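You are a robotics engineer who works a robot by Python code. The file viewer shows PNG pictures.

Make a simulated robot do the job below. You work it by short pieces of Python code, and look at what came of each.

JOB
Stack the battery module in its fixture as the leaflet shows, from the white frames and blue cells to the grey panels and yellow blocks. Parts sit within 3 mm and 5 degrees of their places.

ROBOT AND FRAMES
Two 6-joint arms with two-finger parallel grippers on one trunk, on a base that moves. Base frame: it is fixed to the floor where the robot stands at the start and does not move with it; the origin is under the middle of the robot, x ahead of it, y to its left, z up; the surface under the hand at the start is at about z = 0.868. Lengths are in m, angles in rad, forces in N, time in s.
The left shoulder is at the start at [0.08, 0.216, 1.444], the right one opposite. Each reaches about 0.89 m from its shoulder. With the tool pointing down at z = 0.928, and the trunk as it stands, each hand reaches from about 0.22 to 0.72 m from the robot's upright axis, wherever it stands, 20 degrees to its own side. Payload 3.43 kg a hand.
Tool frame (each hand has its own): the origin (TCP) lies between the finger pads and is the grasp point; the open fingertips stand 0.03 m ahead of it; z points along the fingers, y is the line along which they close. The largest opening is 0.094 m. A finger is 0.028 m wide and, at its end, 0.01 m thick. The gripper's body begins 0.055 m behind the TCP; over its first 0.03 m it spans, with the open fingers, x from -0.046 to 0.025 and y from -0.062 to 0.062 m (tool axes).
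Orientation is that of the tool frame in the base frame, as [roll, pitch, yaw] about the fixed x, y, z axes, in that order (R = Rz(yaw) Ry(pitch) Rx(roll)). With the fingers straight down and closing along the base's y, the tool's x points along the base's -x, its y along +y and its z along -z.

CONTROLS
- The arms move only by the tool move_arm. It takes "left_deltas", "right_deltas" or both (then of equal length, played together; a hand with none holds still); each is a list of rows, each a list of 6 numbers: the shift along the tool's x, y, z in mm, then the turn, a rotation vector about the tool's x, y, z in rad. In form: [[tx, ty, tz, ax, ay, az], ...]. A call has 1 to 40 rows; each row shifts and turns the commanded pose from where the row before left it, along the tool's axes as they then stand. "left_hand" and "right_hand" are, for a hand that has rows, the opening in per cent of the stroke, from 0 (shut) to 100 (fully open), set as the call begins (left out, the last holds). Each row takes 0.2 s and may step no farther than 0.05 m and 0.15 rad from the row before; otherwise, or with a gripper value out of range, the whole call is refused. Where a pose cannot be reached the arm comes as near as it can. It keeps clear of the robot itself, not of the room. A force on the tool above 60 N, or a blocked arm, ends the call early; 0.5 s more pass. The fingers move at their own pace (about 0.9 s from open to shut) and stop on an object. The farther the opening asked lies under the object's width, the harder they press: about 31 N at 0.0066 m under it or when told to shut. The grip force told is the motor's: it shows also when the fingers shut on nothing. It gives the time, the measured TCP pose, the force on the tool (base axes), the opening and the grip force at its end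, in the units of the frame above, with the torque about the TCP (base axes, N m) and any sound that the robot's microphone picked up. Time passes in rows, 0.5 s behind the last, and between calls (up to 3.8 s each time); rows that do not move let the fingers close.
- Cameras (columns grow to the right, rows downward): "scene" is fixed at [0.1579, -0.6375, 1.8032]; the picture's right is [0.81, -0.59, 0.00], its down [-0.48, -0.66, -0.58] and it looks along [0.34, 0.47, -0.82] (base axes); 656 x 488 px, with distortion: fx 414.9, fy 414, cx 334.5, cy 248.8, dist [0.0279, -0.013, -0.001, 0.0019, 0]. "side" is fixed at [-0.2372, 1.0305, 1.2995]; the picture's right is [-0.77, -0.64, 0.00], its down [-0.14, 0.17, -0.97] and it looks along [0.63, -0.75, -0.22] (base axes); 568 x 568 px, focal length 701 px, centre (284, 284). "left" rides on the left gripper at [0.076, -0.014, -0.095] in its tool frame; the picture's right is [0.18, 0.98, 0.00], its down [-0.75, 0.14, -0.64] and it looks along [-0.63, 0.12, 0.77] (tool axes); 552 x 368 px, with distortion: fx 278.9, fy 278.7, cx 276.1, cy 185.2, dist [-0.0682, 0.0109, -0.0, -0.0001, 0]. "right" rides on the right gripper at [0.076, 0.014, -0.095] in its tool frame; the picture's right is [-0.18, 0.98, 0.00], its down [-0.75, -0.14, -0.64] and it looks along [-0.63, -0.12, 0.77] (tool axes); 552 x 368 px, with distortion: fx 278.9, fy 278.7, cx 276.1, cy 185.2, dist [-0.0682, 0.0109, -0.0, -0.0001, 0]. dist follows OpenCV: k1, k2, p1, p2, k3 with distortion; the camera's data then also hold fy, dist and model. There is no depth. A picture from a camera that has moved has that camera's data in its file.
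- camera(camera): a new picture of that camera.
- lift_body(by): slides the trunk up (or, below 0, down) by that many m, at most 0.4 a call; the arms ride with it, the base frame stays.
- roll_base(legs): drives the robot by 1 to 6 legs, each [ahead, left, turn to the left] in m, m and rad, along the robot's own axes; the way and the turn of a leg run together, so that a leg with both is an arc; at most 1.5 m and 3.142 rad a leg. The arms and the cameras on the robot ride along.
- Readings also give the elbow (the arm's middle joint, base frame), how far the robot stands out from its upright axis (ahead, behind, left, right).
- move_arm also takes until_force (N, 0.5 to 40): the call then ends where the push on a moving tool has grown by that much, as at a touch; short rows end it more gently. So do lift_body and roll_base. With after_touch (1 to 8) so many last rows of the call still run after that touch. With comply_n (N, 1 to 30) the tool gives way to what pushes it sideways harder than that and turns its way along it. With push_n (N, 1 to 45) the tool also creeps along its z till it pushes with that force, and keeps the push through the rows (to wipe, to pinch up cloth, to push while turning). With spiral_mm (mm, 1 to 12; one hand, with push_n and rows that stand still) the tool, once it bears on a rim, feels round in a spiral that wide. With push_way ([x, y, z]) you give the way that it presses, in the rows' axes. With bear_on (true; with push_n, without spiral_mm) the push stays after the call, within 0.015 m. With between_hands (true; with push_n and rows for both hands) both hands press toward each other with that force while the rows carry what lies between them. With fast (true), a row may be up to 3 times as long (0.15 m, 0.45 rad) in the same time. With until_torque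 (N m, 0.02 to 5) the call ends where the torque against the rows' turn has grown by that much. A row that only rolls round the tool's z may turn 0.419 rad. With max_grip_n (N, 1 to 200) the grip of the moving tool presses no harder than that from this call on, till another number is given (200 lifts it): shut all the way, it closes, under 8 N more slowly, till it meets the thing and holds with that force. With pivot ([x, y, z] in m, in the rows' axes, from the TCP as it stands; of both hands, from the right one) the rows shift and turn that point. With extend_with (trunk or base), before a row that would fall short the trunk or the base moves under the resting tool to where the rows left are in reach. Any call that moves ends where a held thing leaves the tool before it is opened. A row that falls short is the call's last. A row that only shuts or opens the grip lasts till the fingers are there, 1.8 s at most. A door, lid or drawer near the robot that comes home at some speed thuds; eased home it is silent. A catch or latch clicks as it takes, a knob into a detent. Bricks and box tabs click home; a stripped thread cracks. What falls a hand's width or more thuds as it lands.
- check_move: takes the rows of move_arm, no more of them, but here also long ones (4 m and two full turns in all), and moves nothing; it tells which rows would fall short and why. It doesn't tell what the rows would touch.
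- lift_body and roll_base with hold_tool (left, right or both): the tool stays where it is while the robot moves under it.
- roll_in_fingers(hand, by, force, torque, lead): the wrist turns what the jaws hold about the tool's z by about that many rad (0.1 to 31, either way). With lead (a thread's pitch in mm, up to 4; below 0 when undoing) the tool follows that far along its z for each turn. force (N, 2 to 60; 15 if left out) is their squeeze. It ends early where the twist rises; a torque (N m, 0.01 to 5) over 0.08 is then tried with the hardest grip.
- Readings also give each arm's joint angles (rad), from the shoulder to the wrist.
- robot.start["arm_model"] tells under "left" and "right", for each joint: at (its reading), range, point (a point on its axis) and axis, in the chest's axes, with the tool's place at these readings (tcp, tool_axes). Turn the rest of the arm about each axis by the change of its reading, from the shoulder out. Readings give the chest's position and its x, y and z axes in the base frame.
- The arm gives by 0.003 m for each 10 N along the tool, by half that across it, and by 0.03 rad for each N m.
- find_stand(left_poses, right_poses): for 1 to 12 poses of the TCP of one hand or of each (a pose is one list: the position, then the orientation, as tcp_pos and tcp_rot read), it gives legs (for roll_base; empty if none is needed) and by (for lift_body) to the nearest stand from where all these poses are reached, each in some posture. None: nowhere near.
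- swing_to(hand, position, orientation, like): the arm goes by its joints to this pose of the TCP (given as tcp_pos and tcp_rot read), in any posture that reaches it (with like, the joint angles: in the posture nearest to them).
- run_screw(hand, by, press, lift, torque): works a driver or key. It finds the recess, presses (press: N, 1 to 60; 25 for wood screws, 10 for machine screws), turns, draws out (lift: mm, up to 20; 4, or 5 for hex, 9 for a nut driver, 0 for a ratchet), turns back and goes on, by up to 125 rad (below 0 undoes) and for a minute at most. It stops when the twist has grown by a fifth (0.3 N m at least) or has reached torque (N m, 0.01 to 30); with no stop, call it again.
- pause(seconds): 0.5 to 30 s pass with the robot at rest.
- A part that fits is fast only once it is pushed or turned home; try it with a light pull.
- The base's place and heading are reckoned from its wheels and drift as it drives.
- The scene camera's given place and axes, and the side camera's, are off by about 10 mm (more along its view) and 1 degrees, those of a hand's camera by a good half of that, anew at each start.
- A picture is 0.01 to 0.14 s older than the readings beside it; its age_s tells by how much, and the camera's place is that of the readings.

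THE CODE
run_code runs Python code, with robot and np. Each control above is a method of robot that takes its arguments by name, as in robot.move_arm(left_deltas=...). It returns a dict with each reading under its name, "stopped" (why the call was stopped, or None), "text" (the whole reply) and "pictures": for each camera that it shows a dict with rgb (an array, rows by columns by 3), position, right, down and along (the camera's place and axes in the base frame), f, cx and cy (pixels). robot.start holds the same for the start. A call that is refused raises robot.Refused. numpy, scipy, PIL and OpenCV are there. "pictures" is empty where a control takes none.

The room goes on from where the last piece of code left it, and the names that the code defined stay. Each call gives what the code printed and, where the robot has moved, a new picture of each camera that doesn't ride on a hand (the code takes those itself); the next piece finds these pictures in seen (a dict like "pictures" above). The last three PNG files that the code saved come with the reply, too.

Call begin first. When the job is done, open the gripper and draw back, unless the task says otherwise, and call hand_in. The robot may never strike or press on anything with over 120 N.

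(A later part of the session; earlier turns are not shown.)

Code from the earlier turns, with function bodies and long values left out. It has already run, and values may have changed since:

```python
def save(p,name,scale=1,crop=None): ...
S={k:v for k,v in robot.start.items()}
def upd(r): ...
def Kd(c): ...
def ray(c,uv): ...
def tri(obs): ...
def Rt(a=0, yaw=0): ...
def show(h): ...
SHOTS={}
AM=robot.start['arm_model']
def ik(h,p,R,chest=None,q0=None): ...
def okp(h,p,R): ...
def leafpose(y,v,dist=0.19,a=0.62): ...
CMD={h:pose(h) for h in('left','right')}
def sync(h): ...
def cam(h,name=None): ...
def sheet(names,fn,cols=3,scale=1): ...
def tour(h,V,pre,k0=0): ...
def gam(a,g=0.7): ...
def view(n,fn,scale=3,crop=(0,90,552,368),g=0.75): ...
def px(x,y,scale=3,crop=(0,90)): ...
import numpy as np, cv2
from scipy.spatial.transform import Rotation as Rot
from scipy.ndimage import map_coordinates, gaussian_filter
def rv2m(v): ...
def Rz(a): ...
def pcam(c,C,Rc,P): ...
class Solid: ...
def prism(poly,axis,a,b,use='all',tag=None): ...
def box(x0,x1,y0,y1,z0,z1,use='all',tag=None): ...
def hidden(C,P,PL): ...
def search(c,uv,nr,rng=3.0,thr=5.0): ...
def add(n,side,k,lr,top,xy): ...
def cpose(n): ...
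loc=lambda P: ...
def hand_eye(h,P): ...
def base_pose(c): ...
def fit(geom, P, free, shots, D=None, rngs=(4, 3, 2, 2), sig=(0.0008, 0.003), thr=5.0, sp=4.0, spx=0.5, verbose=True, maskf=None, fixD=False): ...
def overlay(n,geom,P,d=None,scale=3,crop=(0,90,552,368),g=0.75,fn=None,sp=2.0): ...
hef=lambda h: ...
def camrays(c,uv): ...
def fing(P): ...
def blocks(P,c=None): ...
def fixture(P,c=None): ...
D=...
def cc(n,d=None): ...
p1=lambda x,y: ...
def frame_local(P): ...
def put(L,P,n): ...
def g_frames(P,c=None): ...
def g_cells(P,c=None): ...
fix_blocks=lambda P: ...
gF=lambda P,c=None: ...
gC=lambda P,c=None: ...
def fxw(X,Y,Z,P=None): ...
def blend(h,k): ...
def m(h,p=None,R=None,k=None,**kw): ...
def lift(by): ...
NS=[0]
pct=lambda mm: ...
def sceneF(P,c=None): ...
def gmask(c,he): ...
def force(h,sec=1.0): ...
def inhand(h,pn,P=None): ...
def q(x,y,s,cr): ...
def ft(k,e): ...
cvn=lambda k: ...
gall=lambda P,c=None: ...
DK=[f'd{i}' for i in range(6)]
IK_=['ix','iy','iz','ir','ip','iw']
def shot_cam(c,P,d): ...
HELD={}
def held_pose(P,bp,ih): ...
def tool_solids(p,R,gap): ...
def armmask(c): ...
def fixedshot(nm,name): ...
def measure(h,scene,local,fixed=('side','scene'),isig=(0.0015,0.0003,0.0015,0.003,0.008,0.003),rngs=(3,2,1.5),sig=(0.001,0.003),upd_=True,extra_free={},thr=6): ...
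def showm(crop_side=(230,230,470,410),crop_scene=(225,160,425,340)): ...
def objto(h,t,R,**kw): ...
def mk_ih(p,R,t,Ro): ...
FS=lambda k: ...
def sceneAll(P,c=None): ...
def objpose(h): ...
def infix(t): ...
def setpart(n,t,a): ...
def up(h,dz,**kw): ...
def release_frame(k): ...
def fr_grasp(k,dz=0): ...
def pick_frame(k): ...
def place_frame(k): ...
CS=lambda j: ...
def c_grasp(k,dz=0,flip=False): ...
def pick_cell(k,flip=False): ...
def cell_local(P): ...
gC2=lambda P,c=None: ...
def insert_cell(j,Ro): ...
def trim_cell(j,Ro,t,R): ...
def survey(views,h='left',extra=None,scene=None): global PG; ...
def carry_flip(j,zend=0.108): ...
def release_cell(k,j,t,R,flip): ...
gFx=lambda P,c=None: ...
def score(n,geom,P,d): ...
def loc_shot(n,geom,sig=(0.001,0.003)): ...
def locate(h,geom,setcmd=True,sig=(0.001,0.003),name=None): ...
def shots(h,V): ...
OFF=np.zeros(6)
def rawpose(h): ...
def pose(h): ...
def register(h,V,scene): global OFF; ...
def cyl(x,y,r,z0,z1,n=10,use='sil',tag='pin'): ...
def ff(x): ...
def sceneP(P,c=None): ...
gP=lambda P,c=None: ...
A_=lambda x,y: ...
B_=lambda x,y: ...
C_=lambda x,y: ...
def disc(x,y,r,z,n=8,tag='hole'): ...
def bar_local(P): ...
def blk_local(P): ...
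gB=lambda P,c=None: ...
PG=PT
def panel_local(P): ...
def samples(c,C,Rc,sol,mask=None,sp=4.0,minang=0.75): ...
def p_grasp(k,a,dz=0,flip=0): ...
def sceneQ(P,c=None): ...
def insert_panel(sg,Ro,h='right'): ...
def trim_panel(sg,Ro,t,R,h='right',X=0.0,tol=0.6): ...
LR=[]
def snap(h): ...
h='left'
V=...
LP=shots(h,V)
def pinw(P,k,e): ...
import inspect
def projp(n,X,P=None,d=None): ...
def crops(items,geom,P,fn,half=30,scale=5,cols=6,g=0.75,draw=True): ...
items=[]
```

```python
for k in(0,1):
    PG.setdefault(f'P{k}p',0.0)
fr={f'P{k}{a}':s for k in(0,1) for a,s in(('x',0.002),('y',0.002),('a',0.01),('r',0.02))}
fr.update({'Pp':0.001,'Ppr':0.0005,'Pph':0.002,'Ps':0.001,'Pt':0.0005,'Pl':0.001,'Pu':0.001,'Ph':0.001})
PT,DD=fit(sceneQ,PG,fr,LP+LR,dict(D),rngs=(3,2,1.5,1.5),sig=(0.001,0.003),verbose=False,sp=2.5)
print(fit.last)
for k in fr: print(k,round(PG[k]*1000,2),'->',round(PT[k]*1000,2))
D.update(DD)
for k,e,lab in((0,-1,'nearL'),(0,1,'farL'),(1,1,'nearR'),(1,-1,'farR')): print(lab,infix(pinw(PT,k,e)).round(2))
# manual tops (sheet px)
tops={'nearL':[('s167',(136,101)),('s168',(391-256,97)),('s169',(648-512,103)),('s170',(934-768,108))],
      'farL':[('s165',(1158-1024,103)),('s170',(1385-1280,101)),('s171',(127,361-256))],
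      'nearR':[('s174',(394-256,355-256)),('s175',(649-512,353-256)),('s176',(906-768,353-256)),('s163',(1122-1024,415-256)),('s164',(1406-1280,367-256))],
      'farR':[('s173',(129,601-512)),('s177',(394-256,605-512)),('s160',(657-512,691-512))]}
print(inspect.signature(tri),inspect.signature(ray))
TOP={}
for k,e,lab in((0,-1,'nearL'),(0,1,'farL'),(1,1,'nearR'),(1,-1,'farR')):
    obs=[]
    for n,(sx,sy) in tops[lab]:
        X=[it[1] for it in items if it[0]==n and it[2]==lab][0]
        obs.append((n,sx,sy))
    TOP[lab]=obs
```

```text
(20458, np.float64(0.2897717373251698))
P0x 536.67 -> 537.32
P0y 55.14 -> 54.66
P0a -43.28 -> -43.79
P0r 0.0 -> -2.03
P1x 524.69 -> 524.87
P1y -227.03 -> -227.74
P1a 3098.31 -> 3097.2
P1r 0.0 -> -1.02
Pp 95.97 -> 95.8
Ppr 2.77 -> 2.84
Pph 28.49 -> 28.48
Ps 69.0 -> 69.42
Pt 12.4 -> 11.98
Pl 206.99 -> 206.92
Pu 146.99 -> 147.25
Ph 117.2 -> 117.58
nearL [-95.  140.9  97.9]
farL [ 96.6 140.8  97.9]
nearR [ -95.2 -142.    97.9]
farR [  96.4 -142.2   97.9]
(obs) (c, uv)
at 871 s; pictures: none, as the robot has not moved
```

```python
PG=PT
def marks(items,fn,half=14,scale=9,cols=6,g=0.8):
    ims=[]
    for n,X,lab,rad in items:
        c=SHOTS[n]; H,W=c['rgb'].shape[:2]; a=np.linspace(0,2*np.pi,16,endpoint=False)
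        uv=projp(n,np.vstack([X,X+np.c_[rad*np.cos(a),rad*np.sin(a),0*a]])); im=c['rgb']
        if c['name'] in('left','right'): uv=np.array([W-1,H-1])-uv; im=im[::-1,::-1]
        u,v=uv[0]
        if not(5<u<W-5 and 5<v<H-5): continue
        x0=int(np.clip(u-half,0,W-2*half)); y0=int(np.clip(v-half,0,H-2*half))
        t=cv2.resize(np.ascontiguousarray(gam(im[y0:y0+2*half,x0:x0+2*half],g)),None,fx=scale,fy=scale,interpolation=cv2.INTER_CUBIC)
        for q_ in uv: cv2.circle(t,tuple(int(round(z)) for z in (q_-[x0,y0]+0.5)*scale-0.5),1,(255,0,200),-1)
        cv2.putText(t,n+' '+lab,(5,18),0,0.55,(0,255,0),2); ims.append(t)
    while len(ims)%cols: ims.append(np.zeros_like(ims[0]))
    save(np.vstack([np.hstack(ims[i:i+cols]) for i in range(0,len(ims),cols)]),fn)
PINS=((0,-1,'nearL'),(0,1,'farL'),(1,1,'nearR'),(1,-1,'farR'))
it=[(n,pinw(PG,k,e),lab,0.0028) for k,e,lab in PINS for n in LP+LR if np.linalg.norm(cc(n)['position']-pinw(PG,k,e))<0.24]
marks(it,'a.png')
```

```text
at 871 s; pictures: a.png
```

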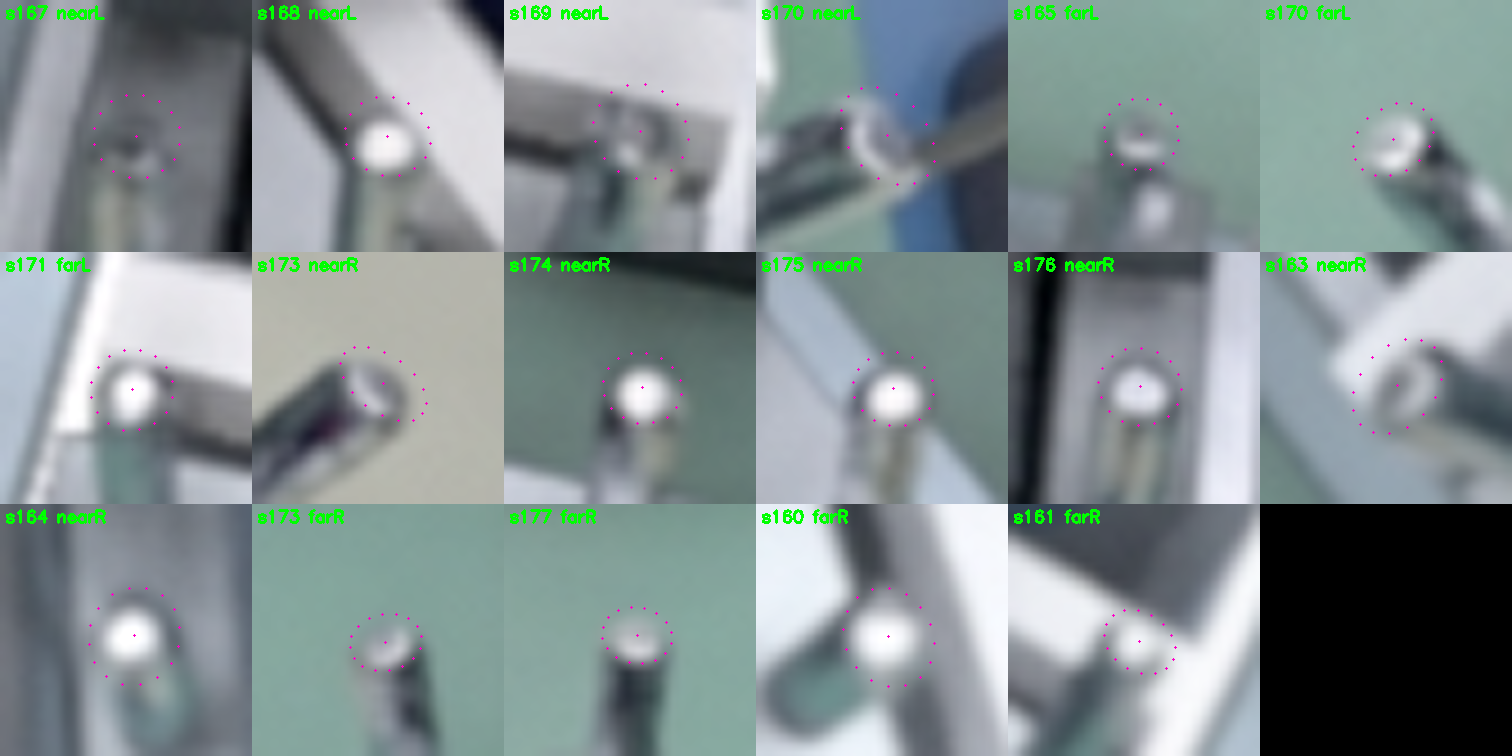

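```python
PG['Pph']=0.0278
print({k:v for k,v in S.items() if 'chest' in k or 'stand' in k or 'robot' in k or 'trunk' in k})
print(OFF)
```

```text
{'trunk travel left (down, up)': [-0.837, 0.003], 'robot x, y, heading': [0.0663, -0.1194, 0.002], 'stands out': [0.568, 0.4, 0.355, 0.45], 'chest position': [0.0653, -0.1185, 1.5064], 'chest axes': [[1.0, 0.0052, -0.0002], [-0.0052, 1.0, 0.0001], [0.0002, -0.0001, 1.0]]}
[ 0.0011 -0.0002  0.      0.      0.     -0.0021]
at 871 s; pictures: none, as the robot has not moved
```

```python
def reach(h,p,R,bx,by,zs=np.arange(1.51,1.1,-0.02)):
    ok=[]
    for z in zs:
        q_,e,mg=ik(h,np.array(p,float),R,chest=[bx,by,z])
        if e<1e-4 and mg.min()>0.03 and mg[2]<1.95: ok.append(z)
    return (round(min(ok),2),round(max(ok),2)) if ok else None
print(np.array(AM['left']['range']))
fa=PG['fa']; RB=Rt(0,fa-np.pi/2)
T={'B0':([0.7015,0.2967,0.904],RB),'B0up':([0.7015,0.2967,1.05],RB),'B1':([0.7454,0.2948,0.904],RB),'B1up':([0.7454,0.2948,1.05],RB),
   'near':(fxw(-0.095,0,0.1),RB),'nearup':(fxw(-0.095,0,0.175),RB),'far':(fxw(0.096,0,0.1),RB),'farup':(fxw(0.096,0,0.175),RB)}
for bx,by in((0.065,-0.119),(0.065,0.0),(0.12,0.0),(0.12,0.1),(0.065,0.1)):
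    print(bx,by,{k:reach('left',*v,bx,by) for k,v in T.items()})
```

```text
[[-1.8675  1.8675]
 [-1.1519  2.1642]
 [ 0.      0.    ]
 [ 0.0349  2.5656]
 [-2.8623  2.8623]
 [-2.0071  2.0071]
 [-3.002   3.002 ]]
0.065 -0.119 {'B0': (np.float64(1.25), np.float64(1.45)), 'B0up': (np.float64(1.39), np.float64(1.51)), 'B1': (np.float64(1.19), np.float64(1.35)), 'B1up': (np.float64(1.33), np.float64(1.51)), 'near': (np.float64(1.45), np.float64(1.51)), 'nearup': None, 'far': (np.float64(1.39), np.float64(1.51)), 'farup': (np.float64(1.47), np.float64(1.51))}
0.065 0.0 {'B0': (np.float64(1.29), np.float64(1.49)), 'B0up': (np.float64(1.43), np.float64(1.51)), 'B1': (np.float64(1.23), np.float64(1.41)), 'B1up': (np.float64(1.39), np.float64(1.51)), 'near': (np.float64(1.45), np.float64(1.51)), 'nearup': (np.float64(1.51), np.float64(1.51)), 'far': (np.float64(1.35), np.float64(1.51)), 'farup': (np.float64(1.43), np.float64(1.51))}
0.12 0.0 {'B0': (np.float64(1.33), np.float64(1.51)), 'B0up': (np.float64(1.47), np.float64(1.51)), 'B1': (np.float64(1.29), np.float64(1.51)), 'B1up': (np.float64(1.45), np.float64(1.51)), 'near': (np.float64(1.45), np.float64(1.51)), 'nearup': None, 'far': (np.float64(1.39), np.float64(1.51)), 'farup': (np.float64(1.47), np.float64(1.51))}
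0.12 0.1 {'B0': (np.float64(1.33), np.float64(1.51)), 'B0up': (np.float64(1.49), np.float64(1.51)), 'B1': (np.float64(1.31), np.float64(1.51)), 'B1up': (np.float64(1.45), np.float64(1.51)), 'near': (np.float64(1.43), np.float64(1.51)), 'nearup': (np.float64(1.51), np.float64(1.51)), 'far': (np.float64(1.33), np.float64(1.51)), 'farup': (np.float64(1.41), np.float64(1.51))}
0.065 0.1 {'B0': (np.float64(1.29), np.float64(1.49)), 'B0up': (np.float64(1.43), np.float64(1.51)), 'B1': (np.float64(1.25), np.float64(1.43)), 'B1up': (np.float64(1.39), np.float64(1.51)), 'near': (np.float64(1.41), np.float64(1.51)), 'nearup': (np.float64(1.49), np.float64(1.51)), 'far': (np.float64(1.27), np.float64(1.43)), 'farup': (np.float64(1.35), np.float64(1.51))}
at 871 s; pictures: none, as the robot has not moved
```

```python
h='left'
m(h,[0.58,-0.10,1.10],Rt(0.25,-0.1)); m(h,[0.56,-0.02,1.10],Rt(0.3,0))
r=upd(robot.roll_base(legs=[[0,0.13,0]])); print(r['stopped'],S['robot x, y, heading']); upd(robot.pause(seconds=1.0)); sync('left'); sync('right')
n=register(h,[([0.52,0.0,1.05],0.1,0),([0.52,-0.08,1.05],0.1,-0.2),([0.50,-0.02,1.04],0.0,-1.57)],sceneQ)
overlay(n,sceneQ,PG,D[n],fn='a.png');
```

```text
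None [0.0655, 0.012, 0.01]
s178 [ 0.1  0.3  1.7  3.4 -0.6  1.5] 579 578 (928, np.float64(0.3619345367447644))
s179 [ 0.7  0.  -0.4  0.9 -1.5  1.4] 756 756 (1167, np.float64(0.28089270606339306))
s180 [-0.5  1.  -0.   1.7 -3.5  1.5] 594 593 (998, np.float64(0.32241689645335436))
OFF [ 1.28    0.3398  0.      0.      0.     -0.6243]
at 885 s; pictures: scene, side, a.png
```

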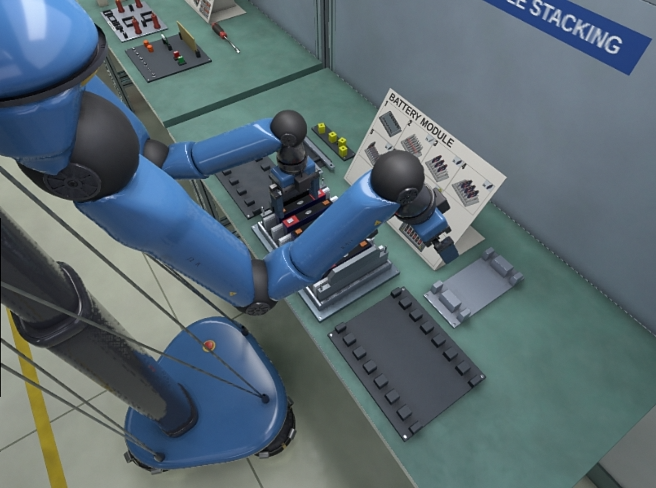

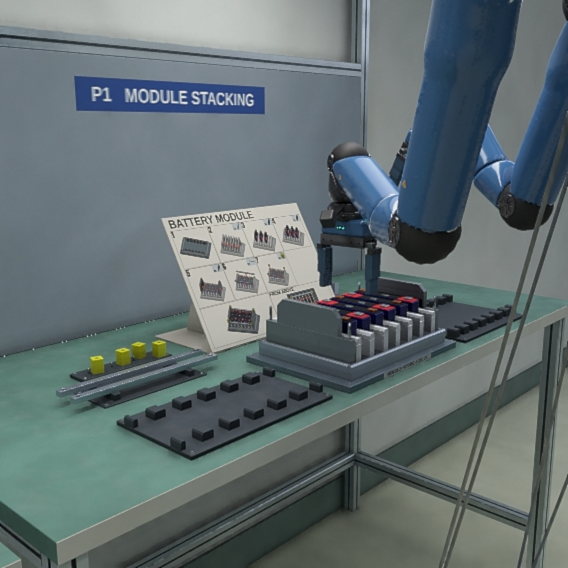

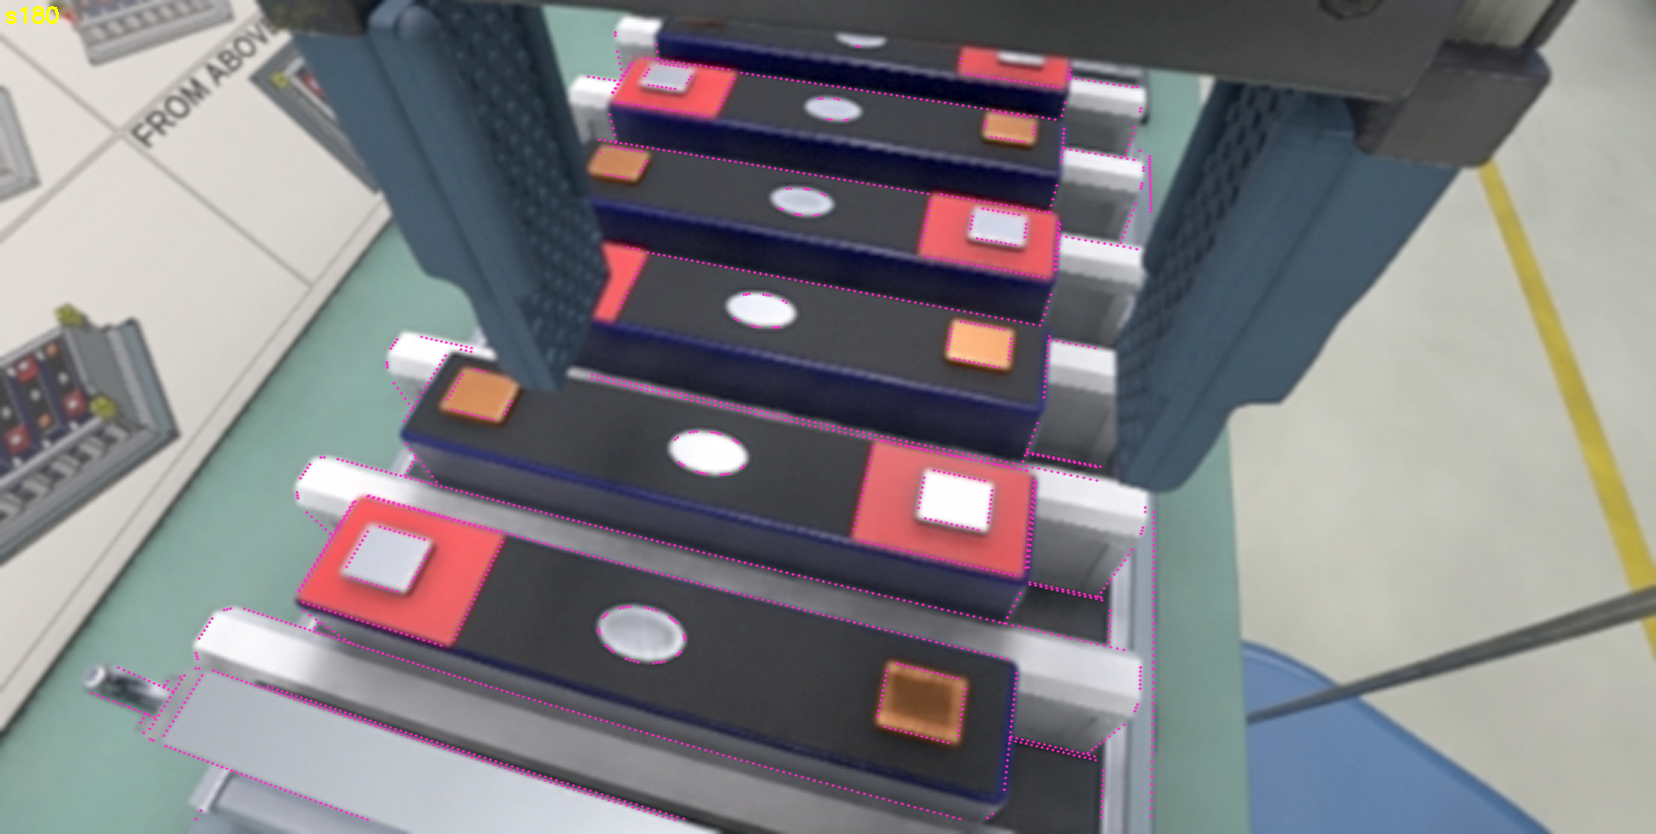

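```python
m(h,[0.58,0.10,1.06],RB); m(h,[0.69,0.28,1.10],RB); lift(-0.11); show('left'); show('right')
V=[([0.715,0.17,0.97],0,fa-np.pi/2),([0.72,0.24,0.97],0,fa-np.pi/2),([0.72,0.31,0.97],0,fa-np.pi/2),([0.725,0.40,0.97],0,fa-np.pi/2),([0.725,0.45,0.97],0,fa-np.pi/2),([0.72,0.44,0.97],0.1,-0.6),([0.72,0.43,0.97],0.1,0),([0.72,0.30,0.97],0.1,0),([0.71,0.17,0.97],0.1,0)]
for p,a,yw in V: print(okp(h,p,Rt(a,yw)))
```

```text
trunk [-0.727, 0.113] None
left p [0.6887 0.2806 0.9911] rv(deg) [  0.39   0.06 -92.55] F [0.2, -0.3, -0.2] T [0.0, 0.03, -0.02] gap 0.0938 gf 0.1 t 892.5
right p [ 0.5776 -0.3705  1.0917] rv(deg) [ -2.75 -28.5  -10.68] F [1.0, -0.3, 0.4] T [0.01, -0.05, 0.02] gap 0.0937 gf 0.0 t 892.5
(np.True_, array([1.77, 1.49, 1.09, 2.86, 0.21, 1.49]))
(np.True_, array([1.85, 1.48, 1.07, 2.86, 0.21, 1.37]))
(np.True_, array([1.72, 1.46, 1.04, 2.86, 0.23, 1.25]))
(np.True_, array([1.58, 1.36, 0.86, 2.86, 0.31, 1.1 ]))
(np.True_, array([1.5 , 1.28, 0.71, 2.86, 0.38, 1.02]))
(np.True_, array([1.49, 1.38, 0.88, 2.78, 0.36, 2.03]))
(np.True_, array([1.52, 1.42, 0.97, 2.83, 0.36, 2.66]))
(np.True_, array([1.74, 1.53, 1.17, 2.85, 0.27, 2.87]))
(np.True_, array([1.76, 1.57, 1.23, 2.85, 0.24, 2.9 ]))
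at 893 s; pictures: scene, side
```

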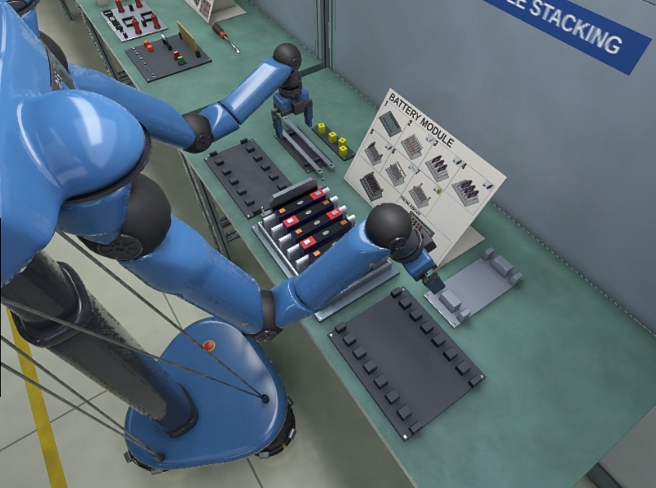

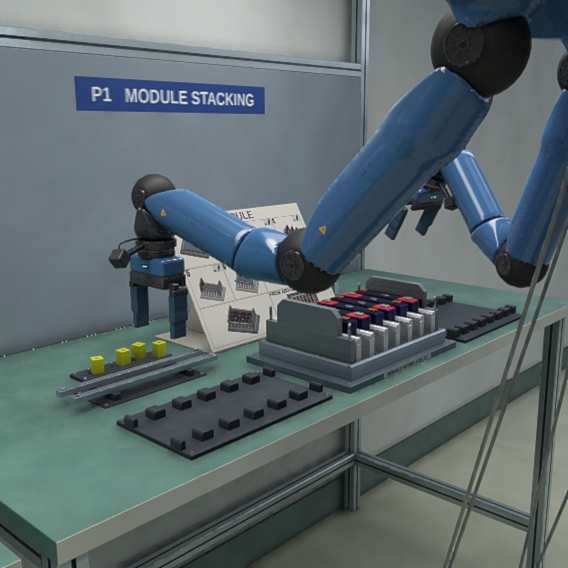

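```python
V[0]=([0.715,0.18,0.97],0,fa-np.pi/2); V[-1]=([0.71,0.185,0.97],0.1,0)
LB=shots(h,V); print(LB,S['left_elbow'])
sheet(LB,'a.png',cols=3)
```

```text
['s181', 's182', 's183', 's184', 's185', 's186', 's187', 's188', 's189'] [0.3757, 0.2116, 1.1197]
at 909 s; pictures: scene, side, a.png
```

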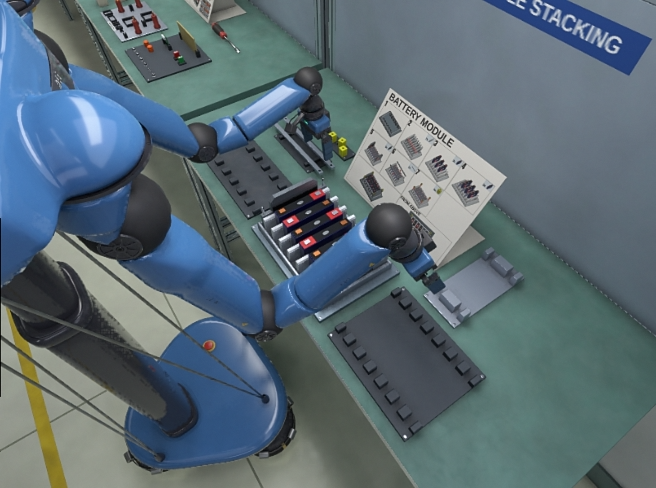

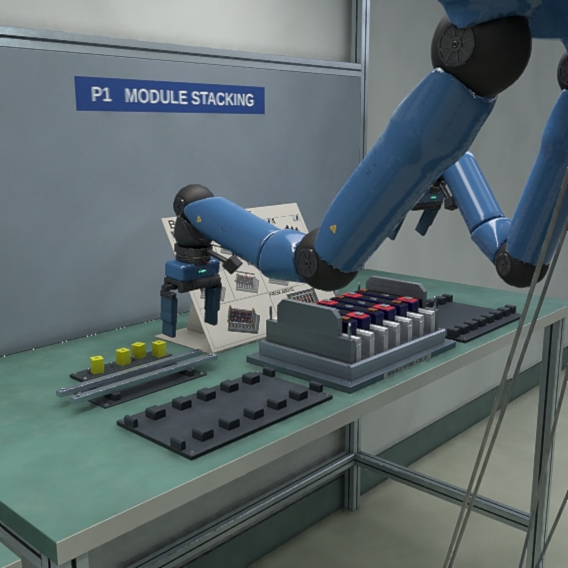

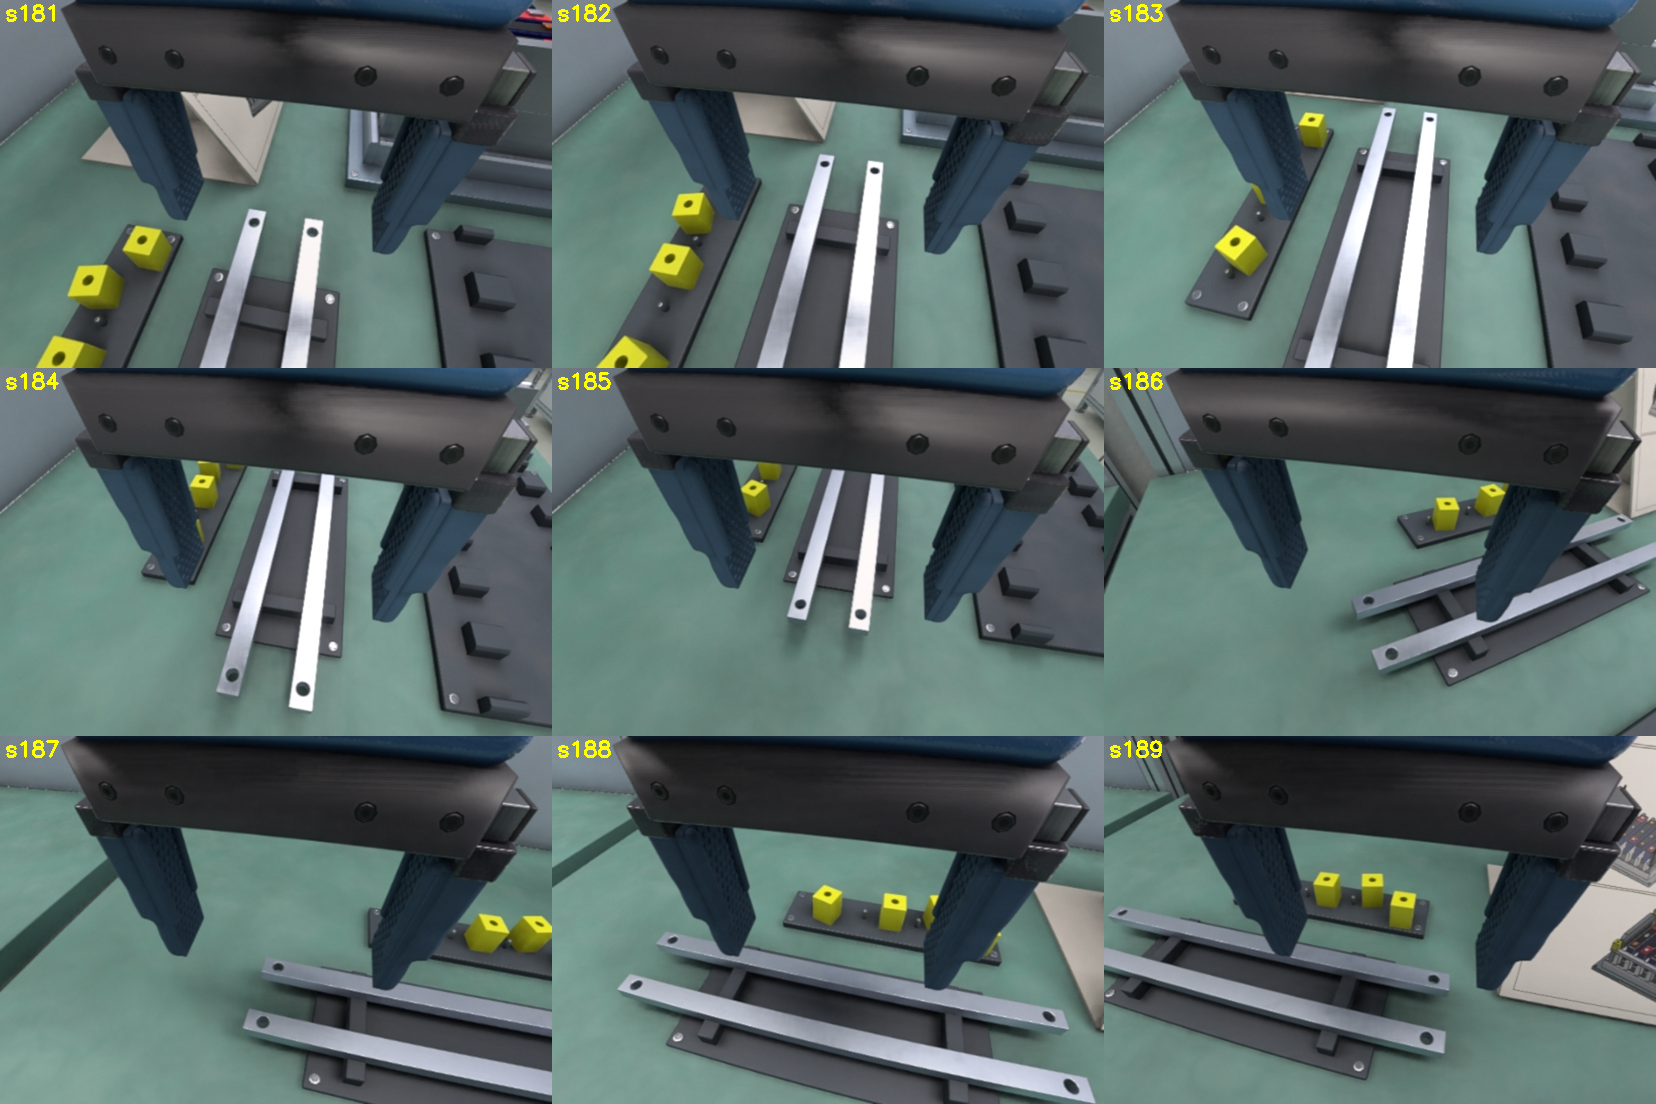

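```python
def bar_local(P): return [box(-P['Bw']/2,P['Bw']/2,-P['Bl']/2,P['Bl']/2,0,P['Bh'],tag='bar')]+[disc(0,e*P['Bp'],P['Br'],P['Bh'],10) for e in(1,-1)]
def blk_local(P): return [box(-P['Yw']/2,P['Yw']/2,-P['Yw']/2,P['Yw']/2,0,P['Yh'],tag='yel'),disc(0,0,P['Yr'],P['Yh'],8)]
rackB=[0,1]; rackY=[0,1,2,3]; placedB=[]; placedY=[]
def gB(P,c=None): return sum([put(bar_local(P),P,f'B{k}') for k in rackB],[])+sum([put(blk_local(P),P,f'Y{k}') for k in rackY],[])
def gBF(P,c=None): return gB(P)+[s for s in fixture(P) if s.tag in('plate',)]
fr={f'{n}{a}':s for n in('B0','B1') for a,s in(('x',0.003),('y',0.003),('a',0.01))}
fr.update({f'Y{k}{a}':s for k in range(4) for a,s in(('x',0.003),('y',0.003),('a',0.05))})
fr.update({'Bl':0.002,'Bw':0.001,'Bh':0.001,'Bp':0.002,'Br':0.001,'Bz':0.001,'Yw':0.001,'Yh':0.001,'Yz':0.001,'Yr':0.001})
PT,DD=fit(gB,PG,fr,LB,{},rngs=(4,3,2,1.5,1.5),sig=(0.0008,0.003),verbose=False,sp=2.5)
print(fit.last)
for k in fr: print(k,round(PG[k]*1000,2),'->',round(PT[k]*1000,2))
for n in LB: print(n,(DD[n]*1000).round(1))
D.update(DD)
a=overlay('s181',gB,PT,D['s181'],4,(20,180,400,368)); b=overlay('s188',gB,PT,D['s188'],3,(46,130,552,368))
save(a,'a.png'); save(b,'b.png')
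```

```text
(7029, np.float64(0.09631668891291649))
B0x 701.53 -> 700.91
B0y 296.7 -> 296.11
B0a -43.07 -> -42.84
B1x 745.44 -> 744.89
B1y 294.8 -> 294.18
B1a -43.03 -> -42.42
Y0x 823.56 -> 822.56
Y0y 321.8 -> 321.15
Y0a -343.66 -> -364.21
Y1x 825.88 -> 824.99
Y1y 261.19 -> 260.54
Y1a -2.61 -> -0.77
Y2x 833.64 -> 832.86
Y2y 217.66 -> 217.25
Y2a 144.33 -> 212.29
Y3x 811.45 -> 810.73
Y3y 184.79 -> 184.27
Y3a -39.25 -> -22.0
Bl 306.68 -> 306.54
Bw 14.61 -> 13.94
Bh 9.22 -> 9.55
Bp 142.03 -> 141.83
Br 3.74 -> 4.04
Bz 875.29 -> 875.75
Yw 20.26 -> 19.92
Yh 26.67 -> 26.86
Yz 867.74 -> 868.15
Yr 3.0 -> 3.62
s181 [ 0.4 -0.4 -0.2 -0.6  0.1  1. ]
s182 [-1.2  0.7 -0.6  0.8 -2.8  0.3]
s183 [ 0.4 -0.2  0.9  0.8 -1.4 -0. ]
s184 [ 0.4  1.  -0.3  0.5 -3.1 -0. ]
s185 [-0.6 -0.4 -0.9  0.8  0.9  1.1]
s186 [ 0.5  0.7 -0.1  0.6  1.9  0.4]
s187 [ 0.1 -1.1 -0.2  0.5  1.3 -1.3]
s188 [ 0.1  0.8  0.4  0.   3.7 -0.9]
s189 [ 0.2 -0.9  0.4  0.2  3.3 -0.3]
at 909 s; pictures: a.png, b.png
```

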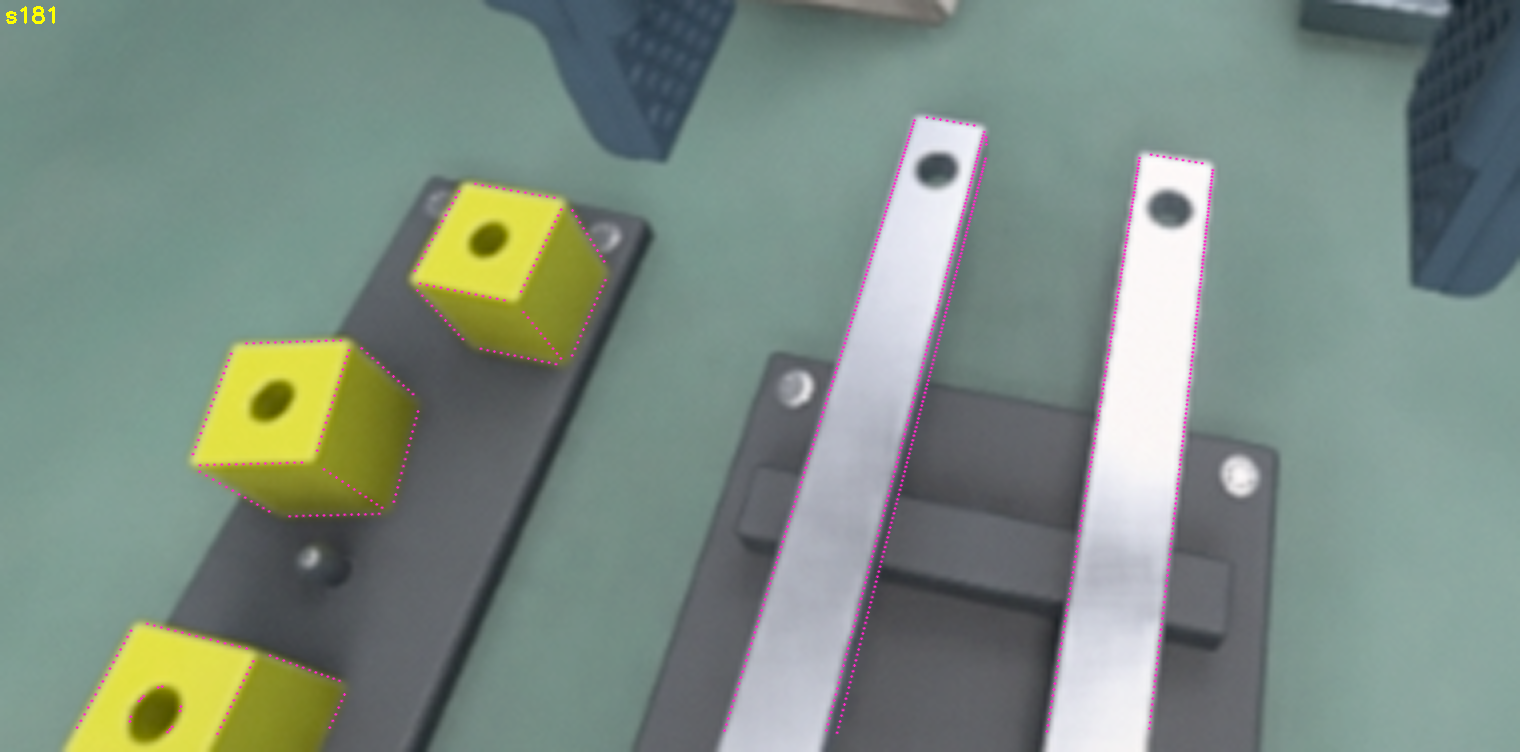

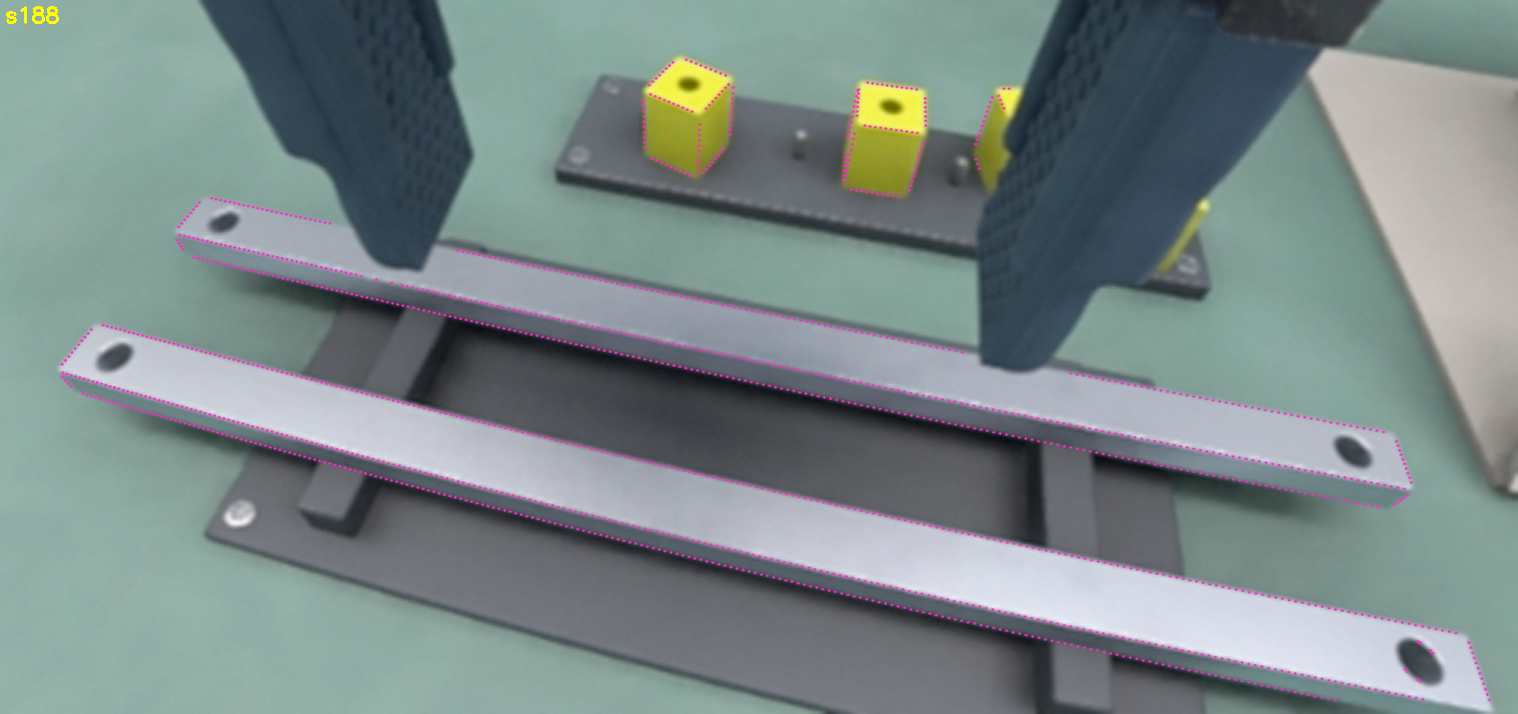

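```python
PG=PT
def holemeas(n,X,rad=0.0058,res=0.0001):
    g=np.arange(-rad,rad+res/2,res); gx,gy=np.meshgrid(g,g); uv=projp(n,np.c_[gx.ravel(),gy.ravel(),0*gx.ravel()]+X)
    c=SHOTS[n]; H,W=c['rgb'].shape[:2]
    if uv.min()<1 or uv[:,0].max()>W-2 or uv[:,1].max()>H-2: return None
    I=map_coordinates(c['rgb'].astype(float).mean(2),[uv[:,1],uv[:,0]],order=3).reshape(gx.shape); rr=np.hypot(gx,gy)
    bg=np.median(I[(rr>rad*0.88)&(rr<rad)]); fg=np.median(I[rr<0.002])
    if bg-fg<40 or I[(rr>rad*0.88)&(rr<rad)].std()>0.2*(bg-fg): return None
    M=(I<(bg+fg)/2)&(rr<rad); return gx[M].mean(),gy[M].mean(),np.sqrt(M.sum()/np.pi)*res
def partpt(P,n,v): return np.array([P[n+'x'],P[n+'y'],P.get(n+'z',P[n[0]+'z'])])+Rz(P[n+'a'])@np.array(v,float)
for k in(0,1):
    for e in(1,-1):
        X=partpt(PG,f'B{k}',[0,e*PG['Bp'],PG['Bh']])
        print(k,e,[(n,tuple((np.array(r)*1000).round(2).tolist())) for n in LB for r in [holemeas(n,X)] if r])
for k in range(4):
    X=partpt(PG,f'Y{k}',[0,0,PG['Yh']]); print('Y',k,[(n,tuple((np.array(r)*1000).round(2).tolist())) for n in LB for r in [holemeas(n,X)] if r])
```

```text
0 1 [('s184', (0.01, 0.07, 4.12)), ('s185', (-0.02, -0.01, 4.02)), ('s186', (-0.13, 0.26, 4.01)), ('s187', (-0.01, 0.13, 3.99)), ('s188', (-0.08, 0.08, 3.85))]
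0 -1 [('s181', (-0.04, -0.43, 4.01)), ('s182', (-0.01, -0.15, 3.79)), ('s183', (-0.06, -0.01, 3.58)), ('s188', (-0.05, -0.09, 3.99)), ('s189', (-0.03, -0.13, 4.05))]
1 1 [('s184', (-0.17, 0.27, 3.98)), ('s185', (-0.04, 0.14, 3.98)), ('s186', (0.23, 0.11, 3.65)), ('s187', (0.14, 0.15, 3.61)), ('s188', (-0.17, -0.02, 3.63)), ('s189', (0.04, -0.2, 3.47))]
1 -1 [('s181', (-0.02, -0.26, 3.92)), ('s182', (-0.04, -0.05, 3.72)), ('s183', (-0.06, 0.0, 3.48)), ('s186', (-0.07, 0.11, 3.4)), ('s188', (-0.06, -0.02, 3.78)), ('s189', (0.0, -0.14, 3.63))]
Y 0 [('s183', (-0.01, -0.03, 3.31)), ('s185', (-0.08, -0.09, 3.25)), ('s186', (0.1, -0.02, 3.06)), ('s188', (0.2, 0.0, 3.2))]
Y 1 [('s182', (0.04, 0.03, 3.34)), ('s184', (-0.08, 0.03, 3.18)), ('s186', (0.06, -0.22, 3.21)), ('s187', (0.13, -0.06, 3.16)), ('s188', (0.1, 0.02, 3.18)), ('s189', (0.27, 0.03, 3.12))]
Y 2 [('s181', (0.01, 0.04, 3.32)), ('s182', (-0.02, -0.05, 3.26)), ('s187', (-0.03, -0.08, 3.08)), ('s189', (0.09, 0.05, 3.16))]
Y 3 [('s181', (0.03, 0.04, 3.31)), ('s183', (-0.08, -0.01, 3.23)), ('s189', (0.07, 0.04, 3.13))]
at 909 s; pictures: none, as the robot has not moved
```

```python
PG['Bp']=0.1419; PG['Br']=0.0040; PG['Yr']=0.0033
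def bar_local(P): return [box(-P['Bw']/2,P['Bw']/2,-P['Bl']/2,P['Bl']/2,0,P['Bh'],tag='bar')]+[disc(0,e*P['Bp'],P['Br']*1.05,P['Bh'],6) for e in(1,-1)]
def blk_local(P): return [box(-P['Yw']/2,P['Yw']/2,-P['Yw']/2,P['Yw']/2,0,P['Yh'],tag='yel'),disc(0,0,P['Yr']*1.06,P['Yh'],5)]
def bar_approach(k,h='left'):
    n=f'B{k}'; Rg=Rt(0,PG[n+'a']-np.pi/2); p=partpt(PG,n,[0,0,0.032])
    m(h,[p[0],p[1],0.98],Rg,grip=pct(28)); sync(h); m(h,p+[0,0,0.035],Rg); locate(h,gB)
    m(h,p+[0,0,0.015],Rg,step=0.008); locate(h,gB)
    r=m(h,p,Rg,step=0.005,until_force=5); assert not r['stopped']
    _,s=locate(h,gB); e=CMD[h]; print('err',((e[0]-p)*1000).round(1),(Rot.from_matrix(e[1]@Rg.T).as_rotvec()*1000).round(1))
    return p,Rg,s
p,Rg,s=bar_approach(0); show(h); overlay(s,gB,PG,D[s],fn='a.png');
```

```text
s190 loc d [ 1.7 -1.8  2.   4.3  3.3 -0.1] vs reading [0.8 0.2 0.3] n,med,score 611 0.12 515
  s191 loc d [-1.2  0.3 -0.7 -1.   2.6  4.8] vs reading [1.  0.2 1.6] n,med,score 628 0.17 484
  s192 loc d [ 0.4  0.1 -0.3 -1.   1.7  4.8] vs reading [-0.2  0.2  0. ] n,med,score 622 0.2 471
err [ 0.4  0.1 -0.3] [-1.   1.7  4.8]
left p [0.7015 0.2959 0.9074] rv(deg) [  0.16  -0.17 -92.32] F [-0.3, 0.1, -0.3] T [-0.02, -0.01, 0.03] gap 0.0282 gf 0.1 t 917.0
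at 917 s; pictures: scene, side, a.png
```

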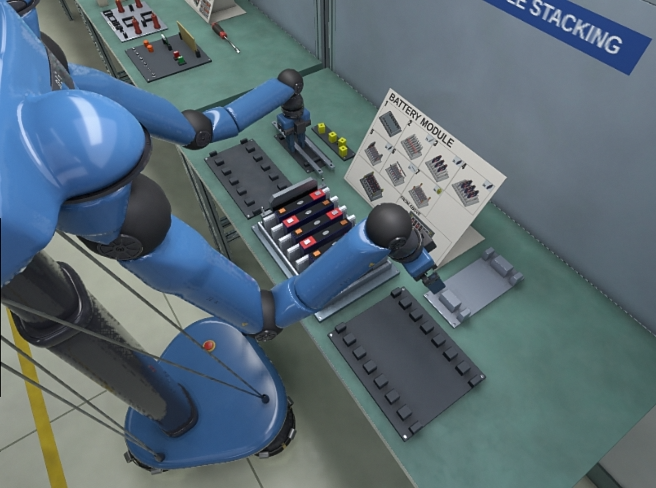

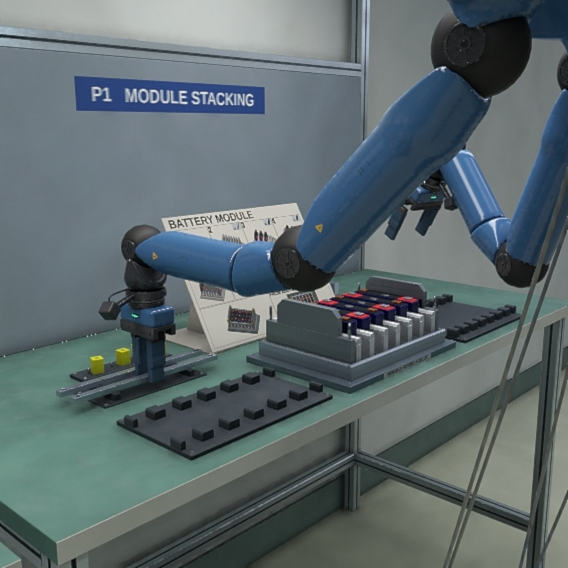

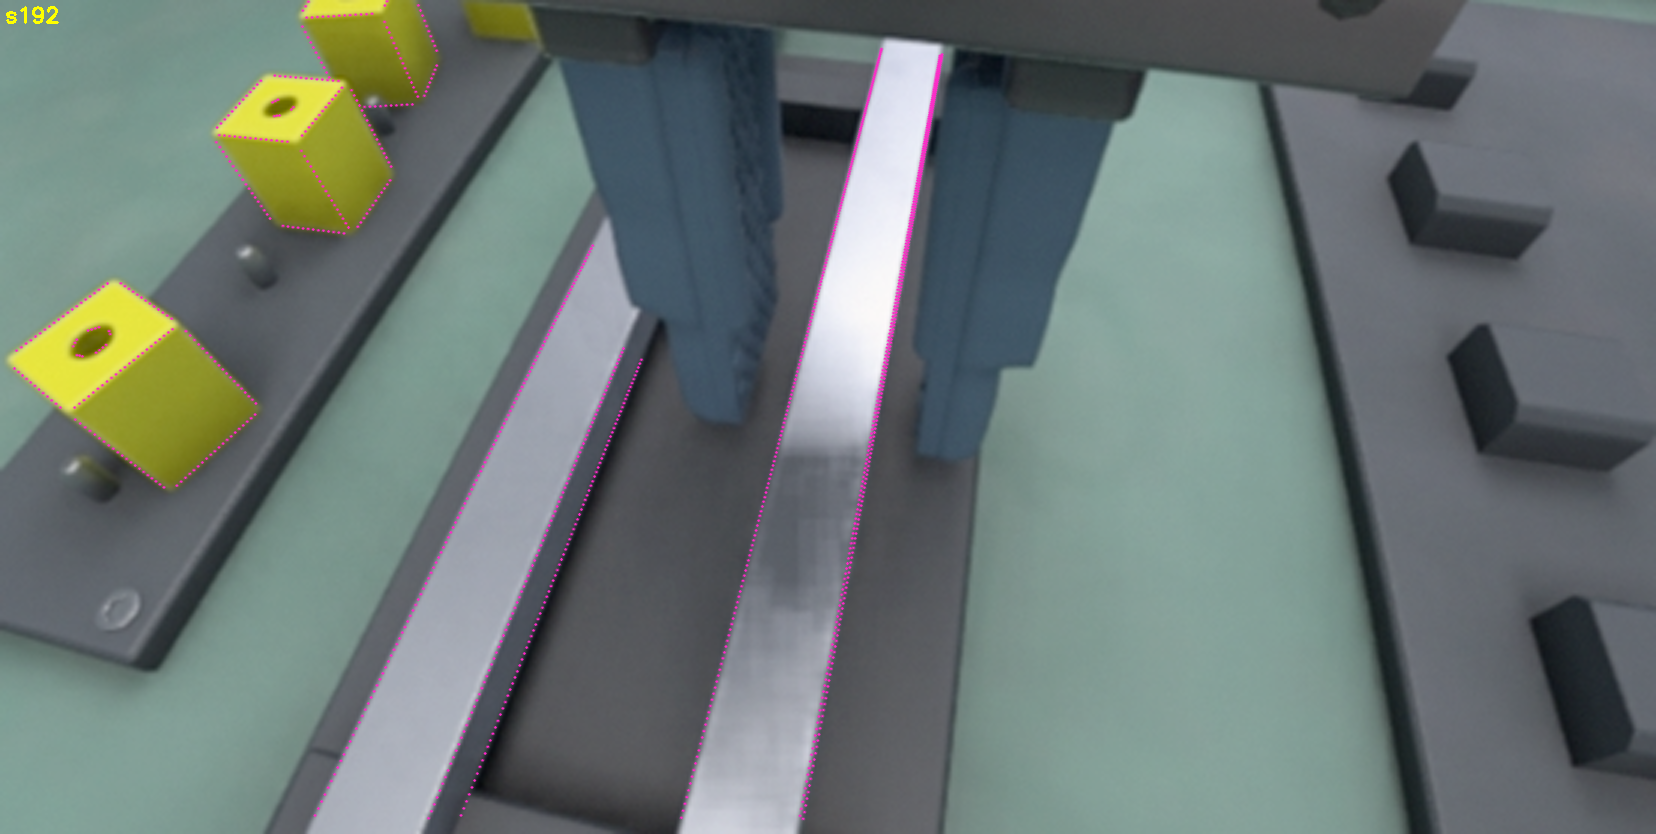

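```python
def measure2(h,scene,local,others=(),isig=(0.0005,0.001,0.001,0.004,0.004,0.004),rngs=(3,2,1.5),sig=(0.001,0.003),upd_=True,thr=6,quiet=False):
    NS[0]+=1; n=f's{NS[0]}'; c=cam(h,n); c['bp']=bp=CMD[h]; c['link']=True; c['sig']=(1e-7,1e-7); ih=HELD[h]; sh=[n]; D0={}
    for f_ in others:
        if f_ in('side','scene'): fixedshot(f_,n+f_)
        else:
            c2=cam(f_,n+f_); c2['bp']=CMD[f_]
            if f_ in LASTD and np.allclose(LASTD[f_][0],CMD[f_][0]): D0[n+f_]=LASTD[f_][1]
        sh.append(n+f_)
    st=scene(PG); gap=c['gap']
    def geom(P,c=None):
        t,R,_,(p,Rr)=held_pose(P,bp,ih)
        return [s.tf(R,t) for s in local(P)]+st+(tool_solids(p,Rr,gap) if c is not None and c['name']!=h else [])
    geom.pershot=True
    free={**dict(zip(DK,np.repeat(sig,3))),**dict(zip(IK_,isig))}
    PP,DD=fit(geom,PG,free,sh,D0,rngs=rngs,sig=(0.002,0.005),verbose=False,maskf=lambda c,m_:c.get('mask',m_),sp=3,thr=thr); D.update(DD)
    for f_ in others:
        if f_ in('left','right'): LASTD[f_]=(CMD[f_][0].copy(),DD[n+f_])
    t,R,ih2,est=held_pose(PP,bp,ih); measure.last=(n,geom,PP,sh); c['est']=est
    if not quiet: print(f'  {n} d',(np.array([PP[k] for k in DK])*1000).round(1),'ih',(np.array([PP[k] for k in IK_])*1000).round(1),'vs read',((est[0]-c['tcp'])*1000).round(1),'n,med',fit.last[0],round(float(fit.last[1]),2))
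    if upd_: CMD[h]=est; HELD[h]=ih2
    return t,R
LASTD={}
def bar_close(k,h='left'):
    n=f'B{k}'; m(h,grip=0,hold=6,max_grip_n=200); show(h)
    p,R=CMD[h]; t=partpt(PG,n,[0,0,0]); Ro=Rz(PG[n+'a']); ti=R.T@(t-p); ti[1]=0; HELD[h]=(ti,R.T@Ro); rackB.remove(k)
    t,R=measure2(h,gB,bar_local,isig=(0.0005,0.0002,0.0003,0.001,0.002,0.008)); print(t,HELD[h][0]*1000)
    up(h,0.012,step=0.004); show(h)
    t,R=measure2(h,gB,bar_local,isig=(0.0005,0.0002,0.0003,0.004,0.004,0.004),others=('side','scene')); print(t,HELD[h][0]*1000,Rot.from_matrix(R).as_rotvec()*1000)
bar_close(0)
showm((30,300,270,480),(230,60,410,240))
```

```text
left p [0.7019 0.2961 0.907 ] rv(deg) [  0.2   -0.21 -92.83] F [-0.4, -0.8, -1.7] T [0.07, -0.01, 0.03] gap 0.0128 gf 31.2 t 919.2
  s193 d [ 0.5  0.  -0.9  2.3 -4.1 -8. ] ih [ 0.5  0.  -0.4 -0.3 -1.8  8.1] vs read [-0.1  0.1 -0.5] n,med 649 0.12
[0.7024 0.2962 0.8744] [-0.0421  0.4849 32.0915]
left p [0.7012 0.2968 0.9182] rv(deg) [  0.2   -0.21 -92.83] F [0.2, 0.5, -2.0] T [0.02, 0.03, 0.02] gap 0.0128 gf 31.0 t 920.9
  s194 d [0.4 0.  0.4 0.6 1.1 0.1] ih [ 0.1 -0.  -0.  -2.  -7.1 -0.8] vs read [ 1.1 -0.6  0.7] n,med 910 0.14
[0.7029 0.2962 0.8868] [-0.0448  0.5504 32.1064] [  0.4606 -11.8487 -43.5204]
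at 921 s; pictures: scene, side, a.png, b.png
```

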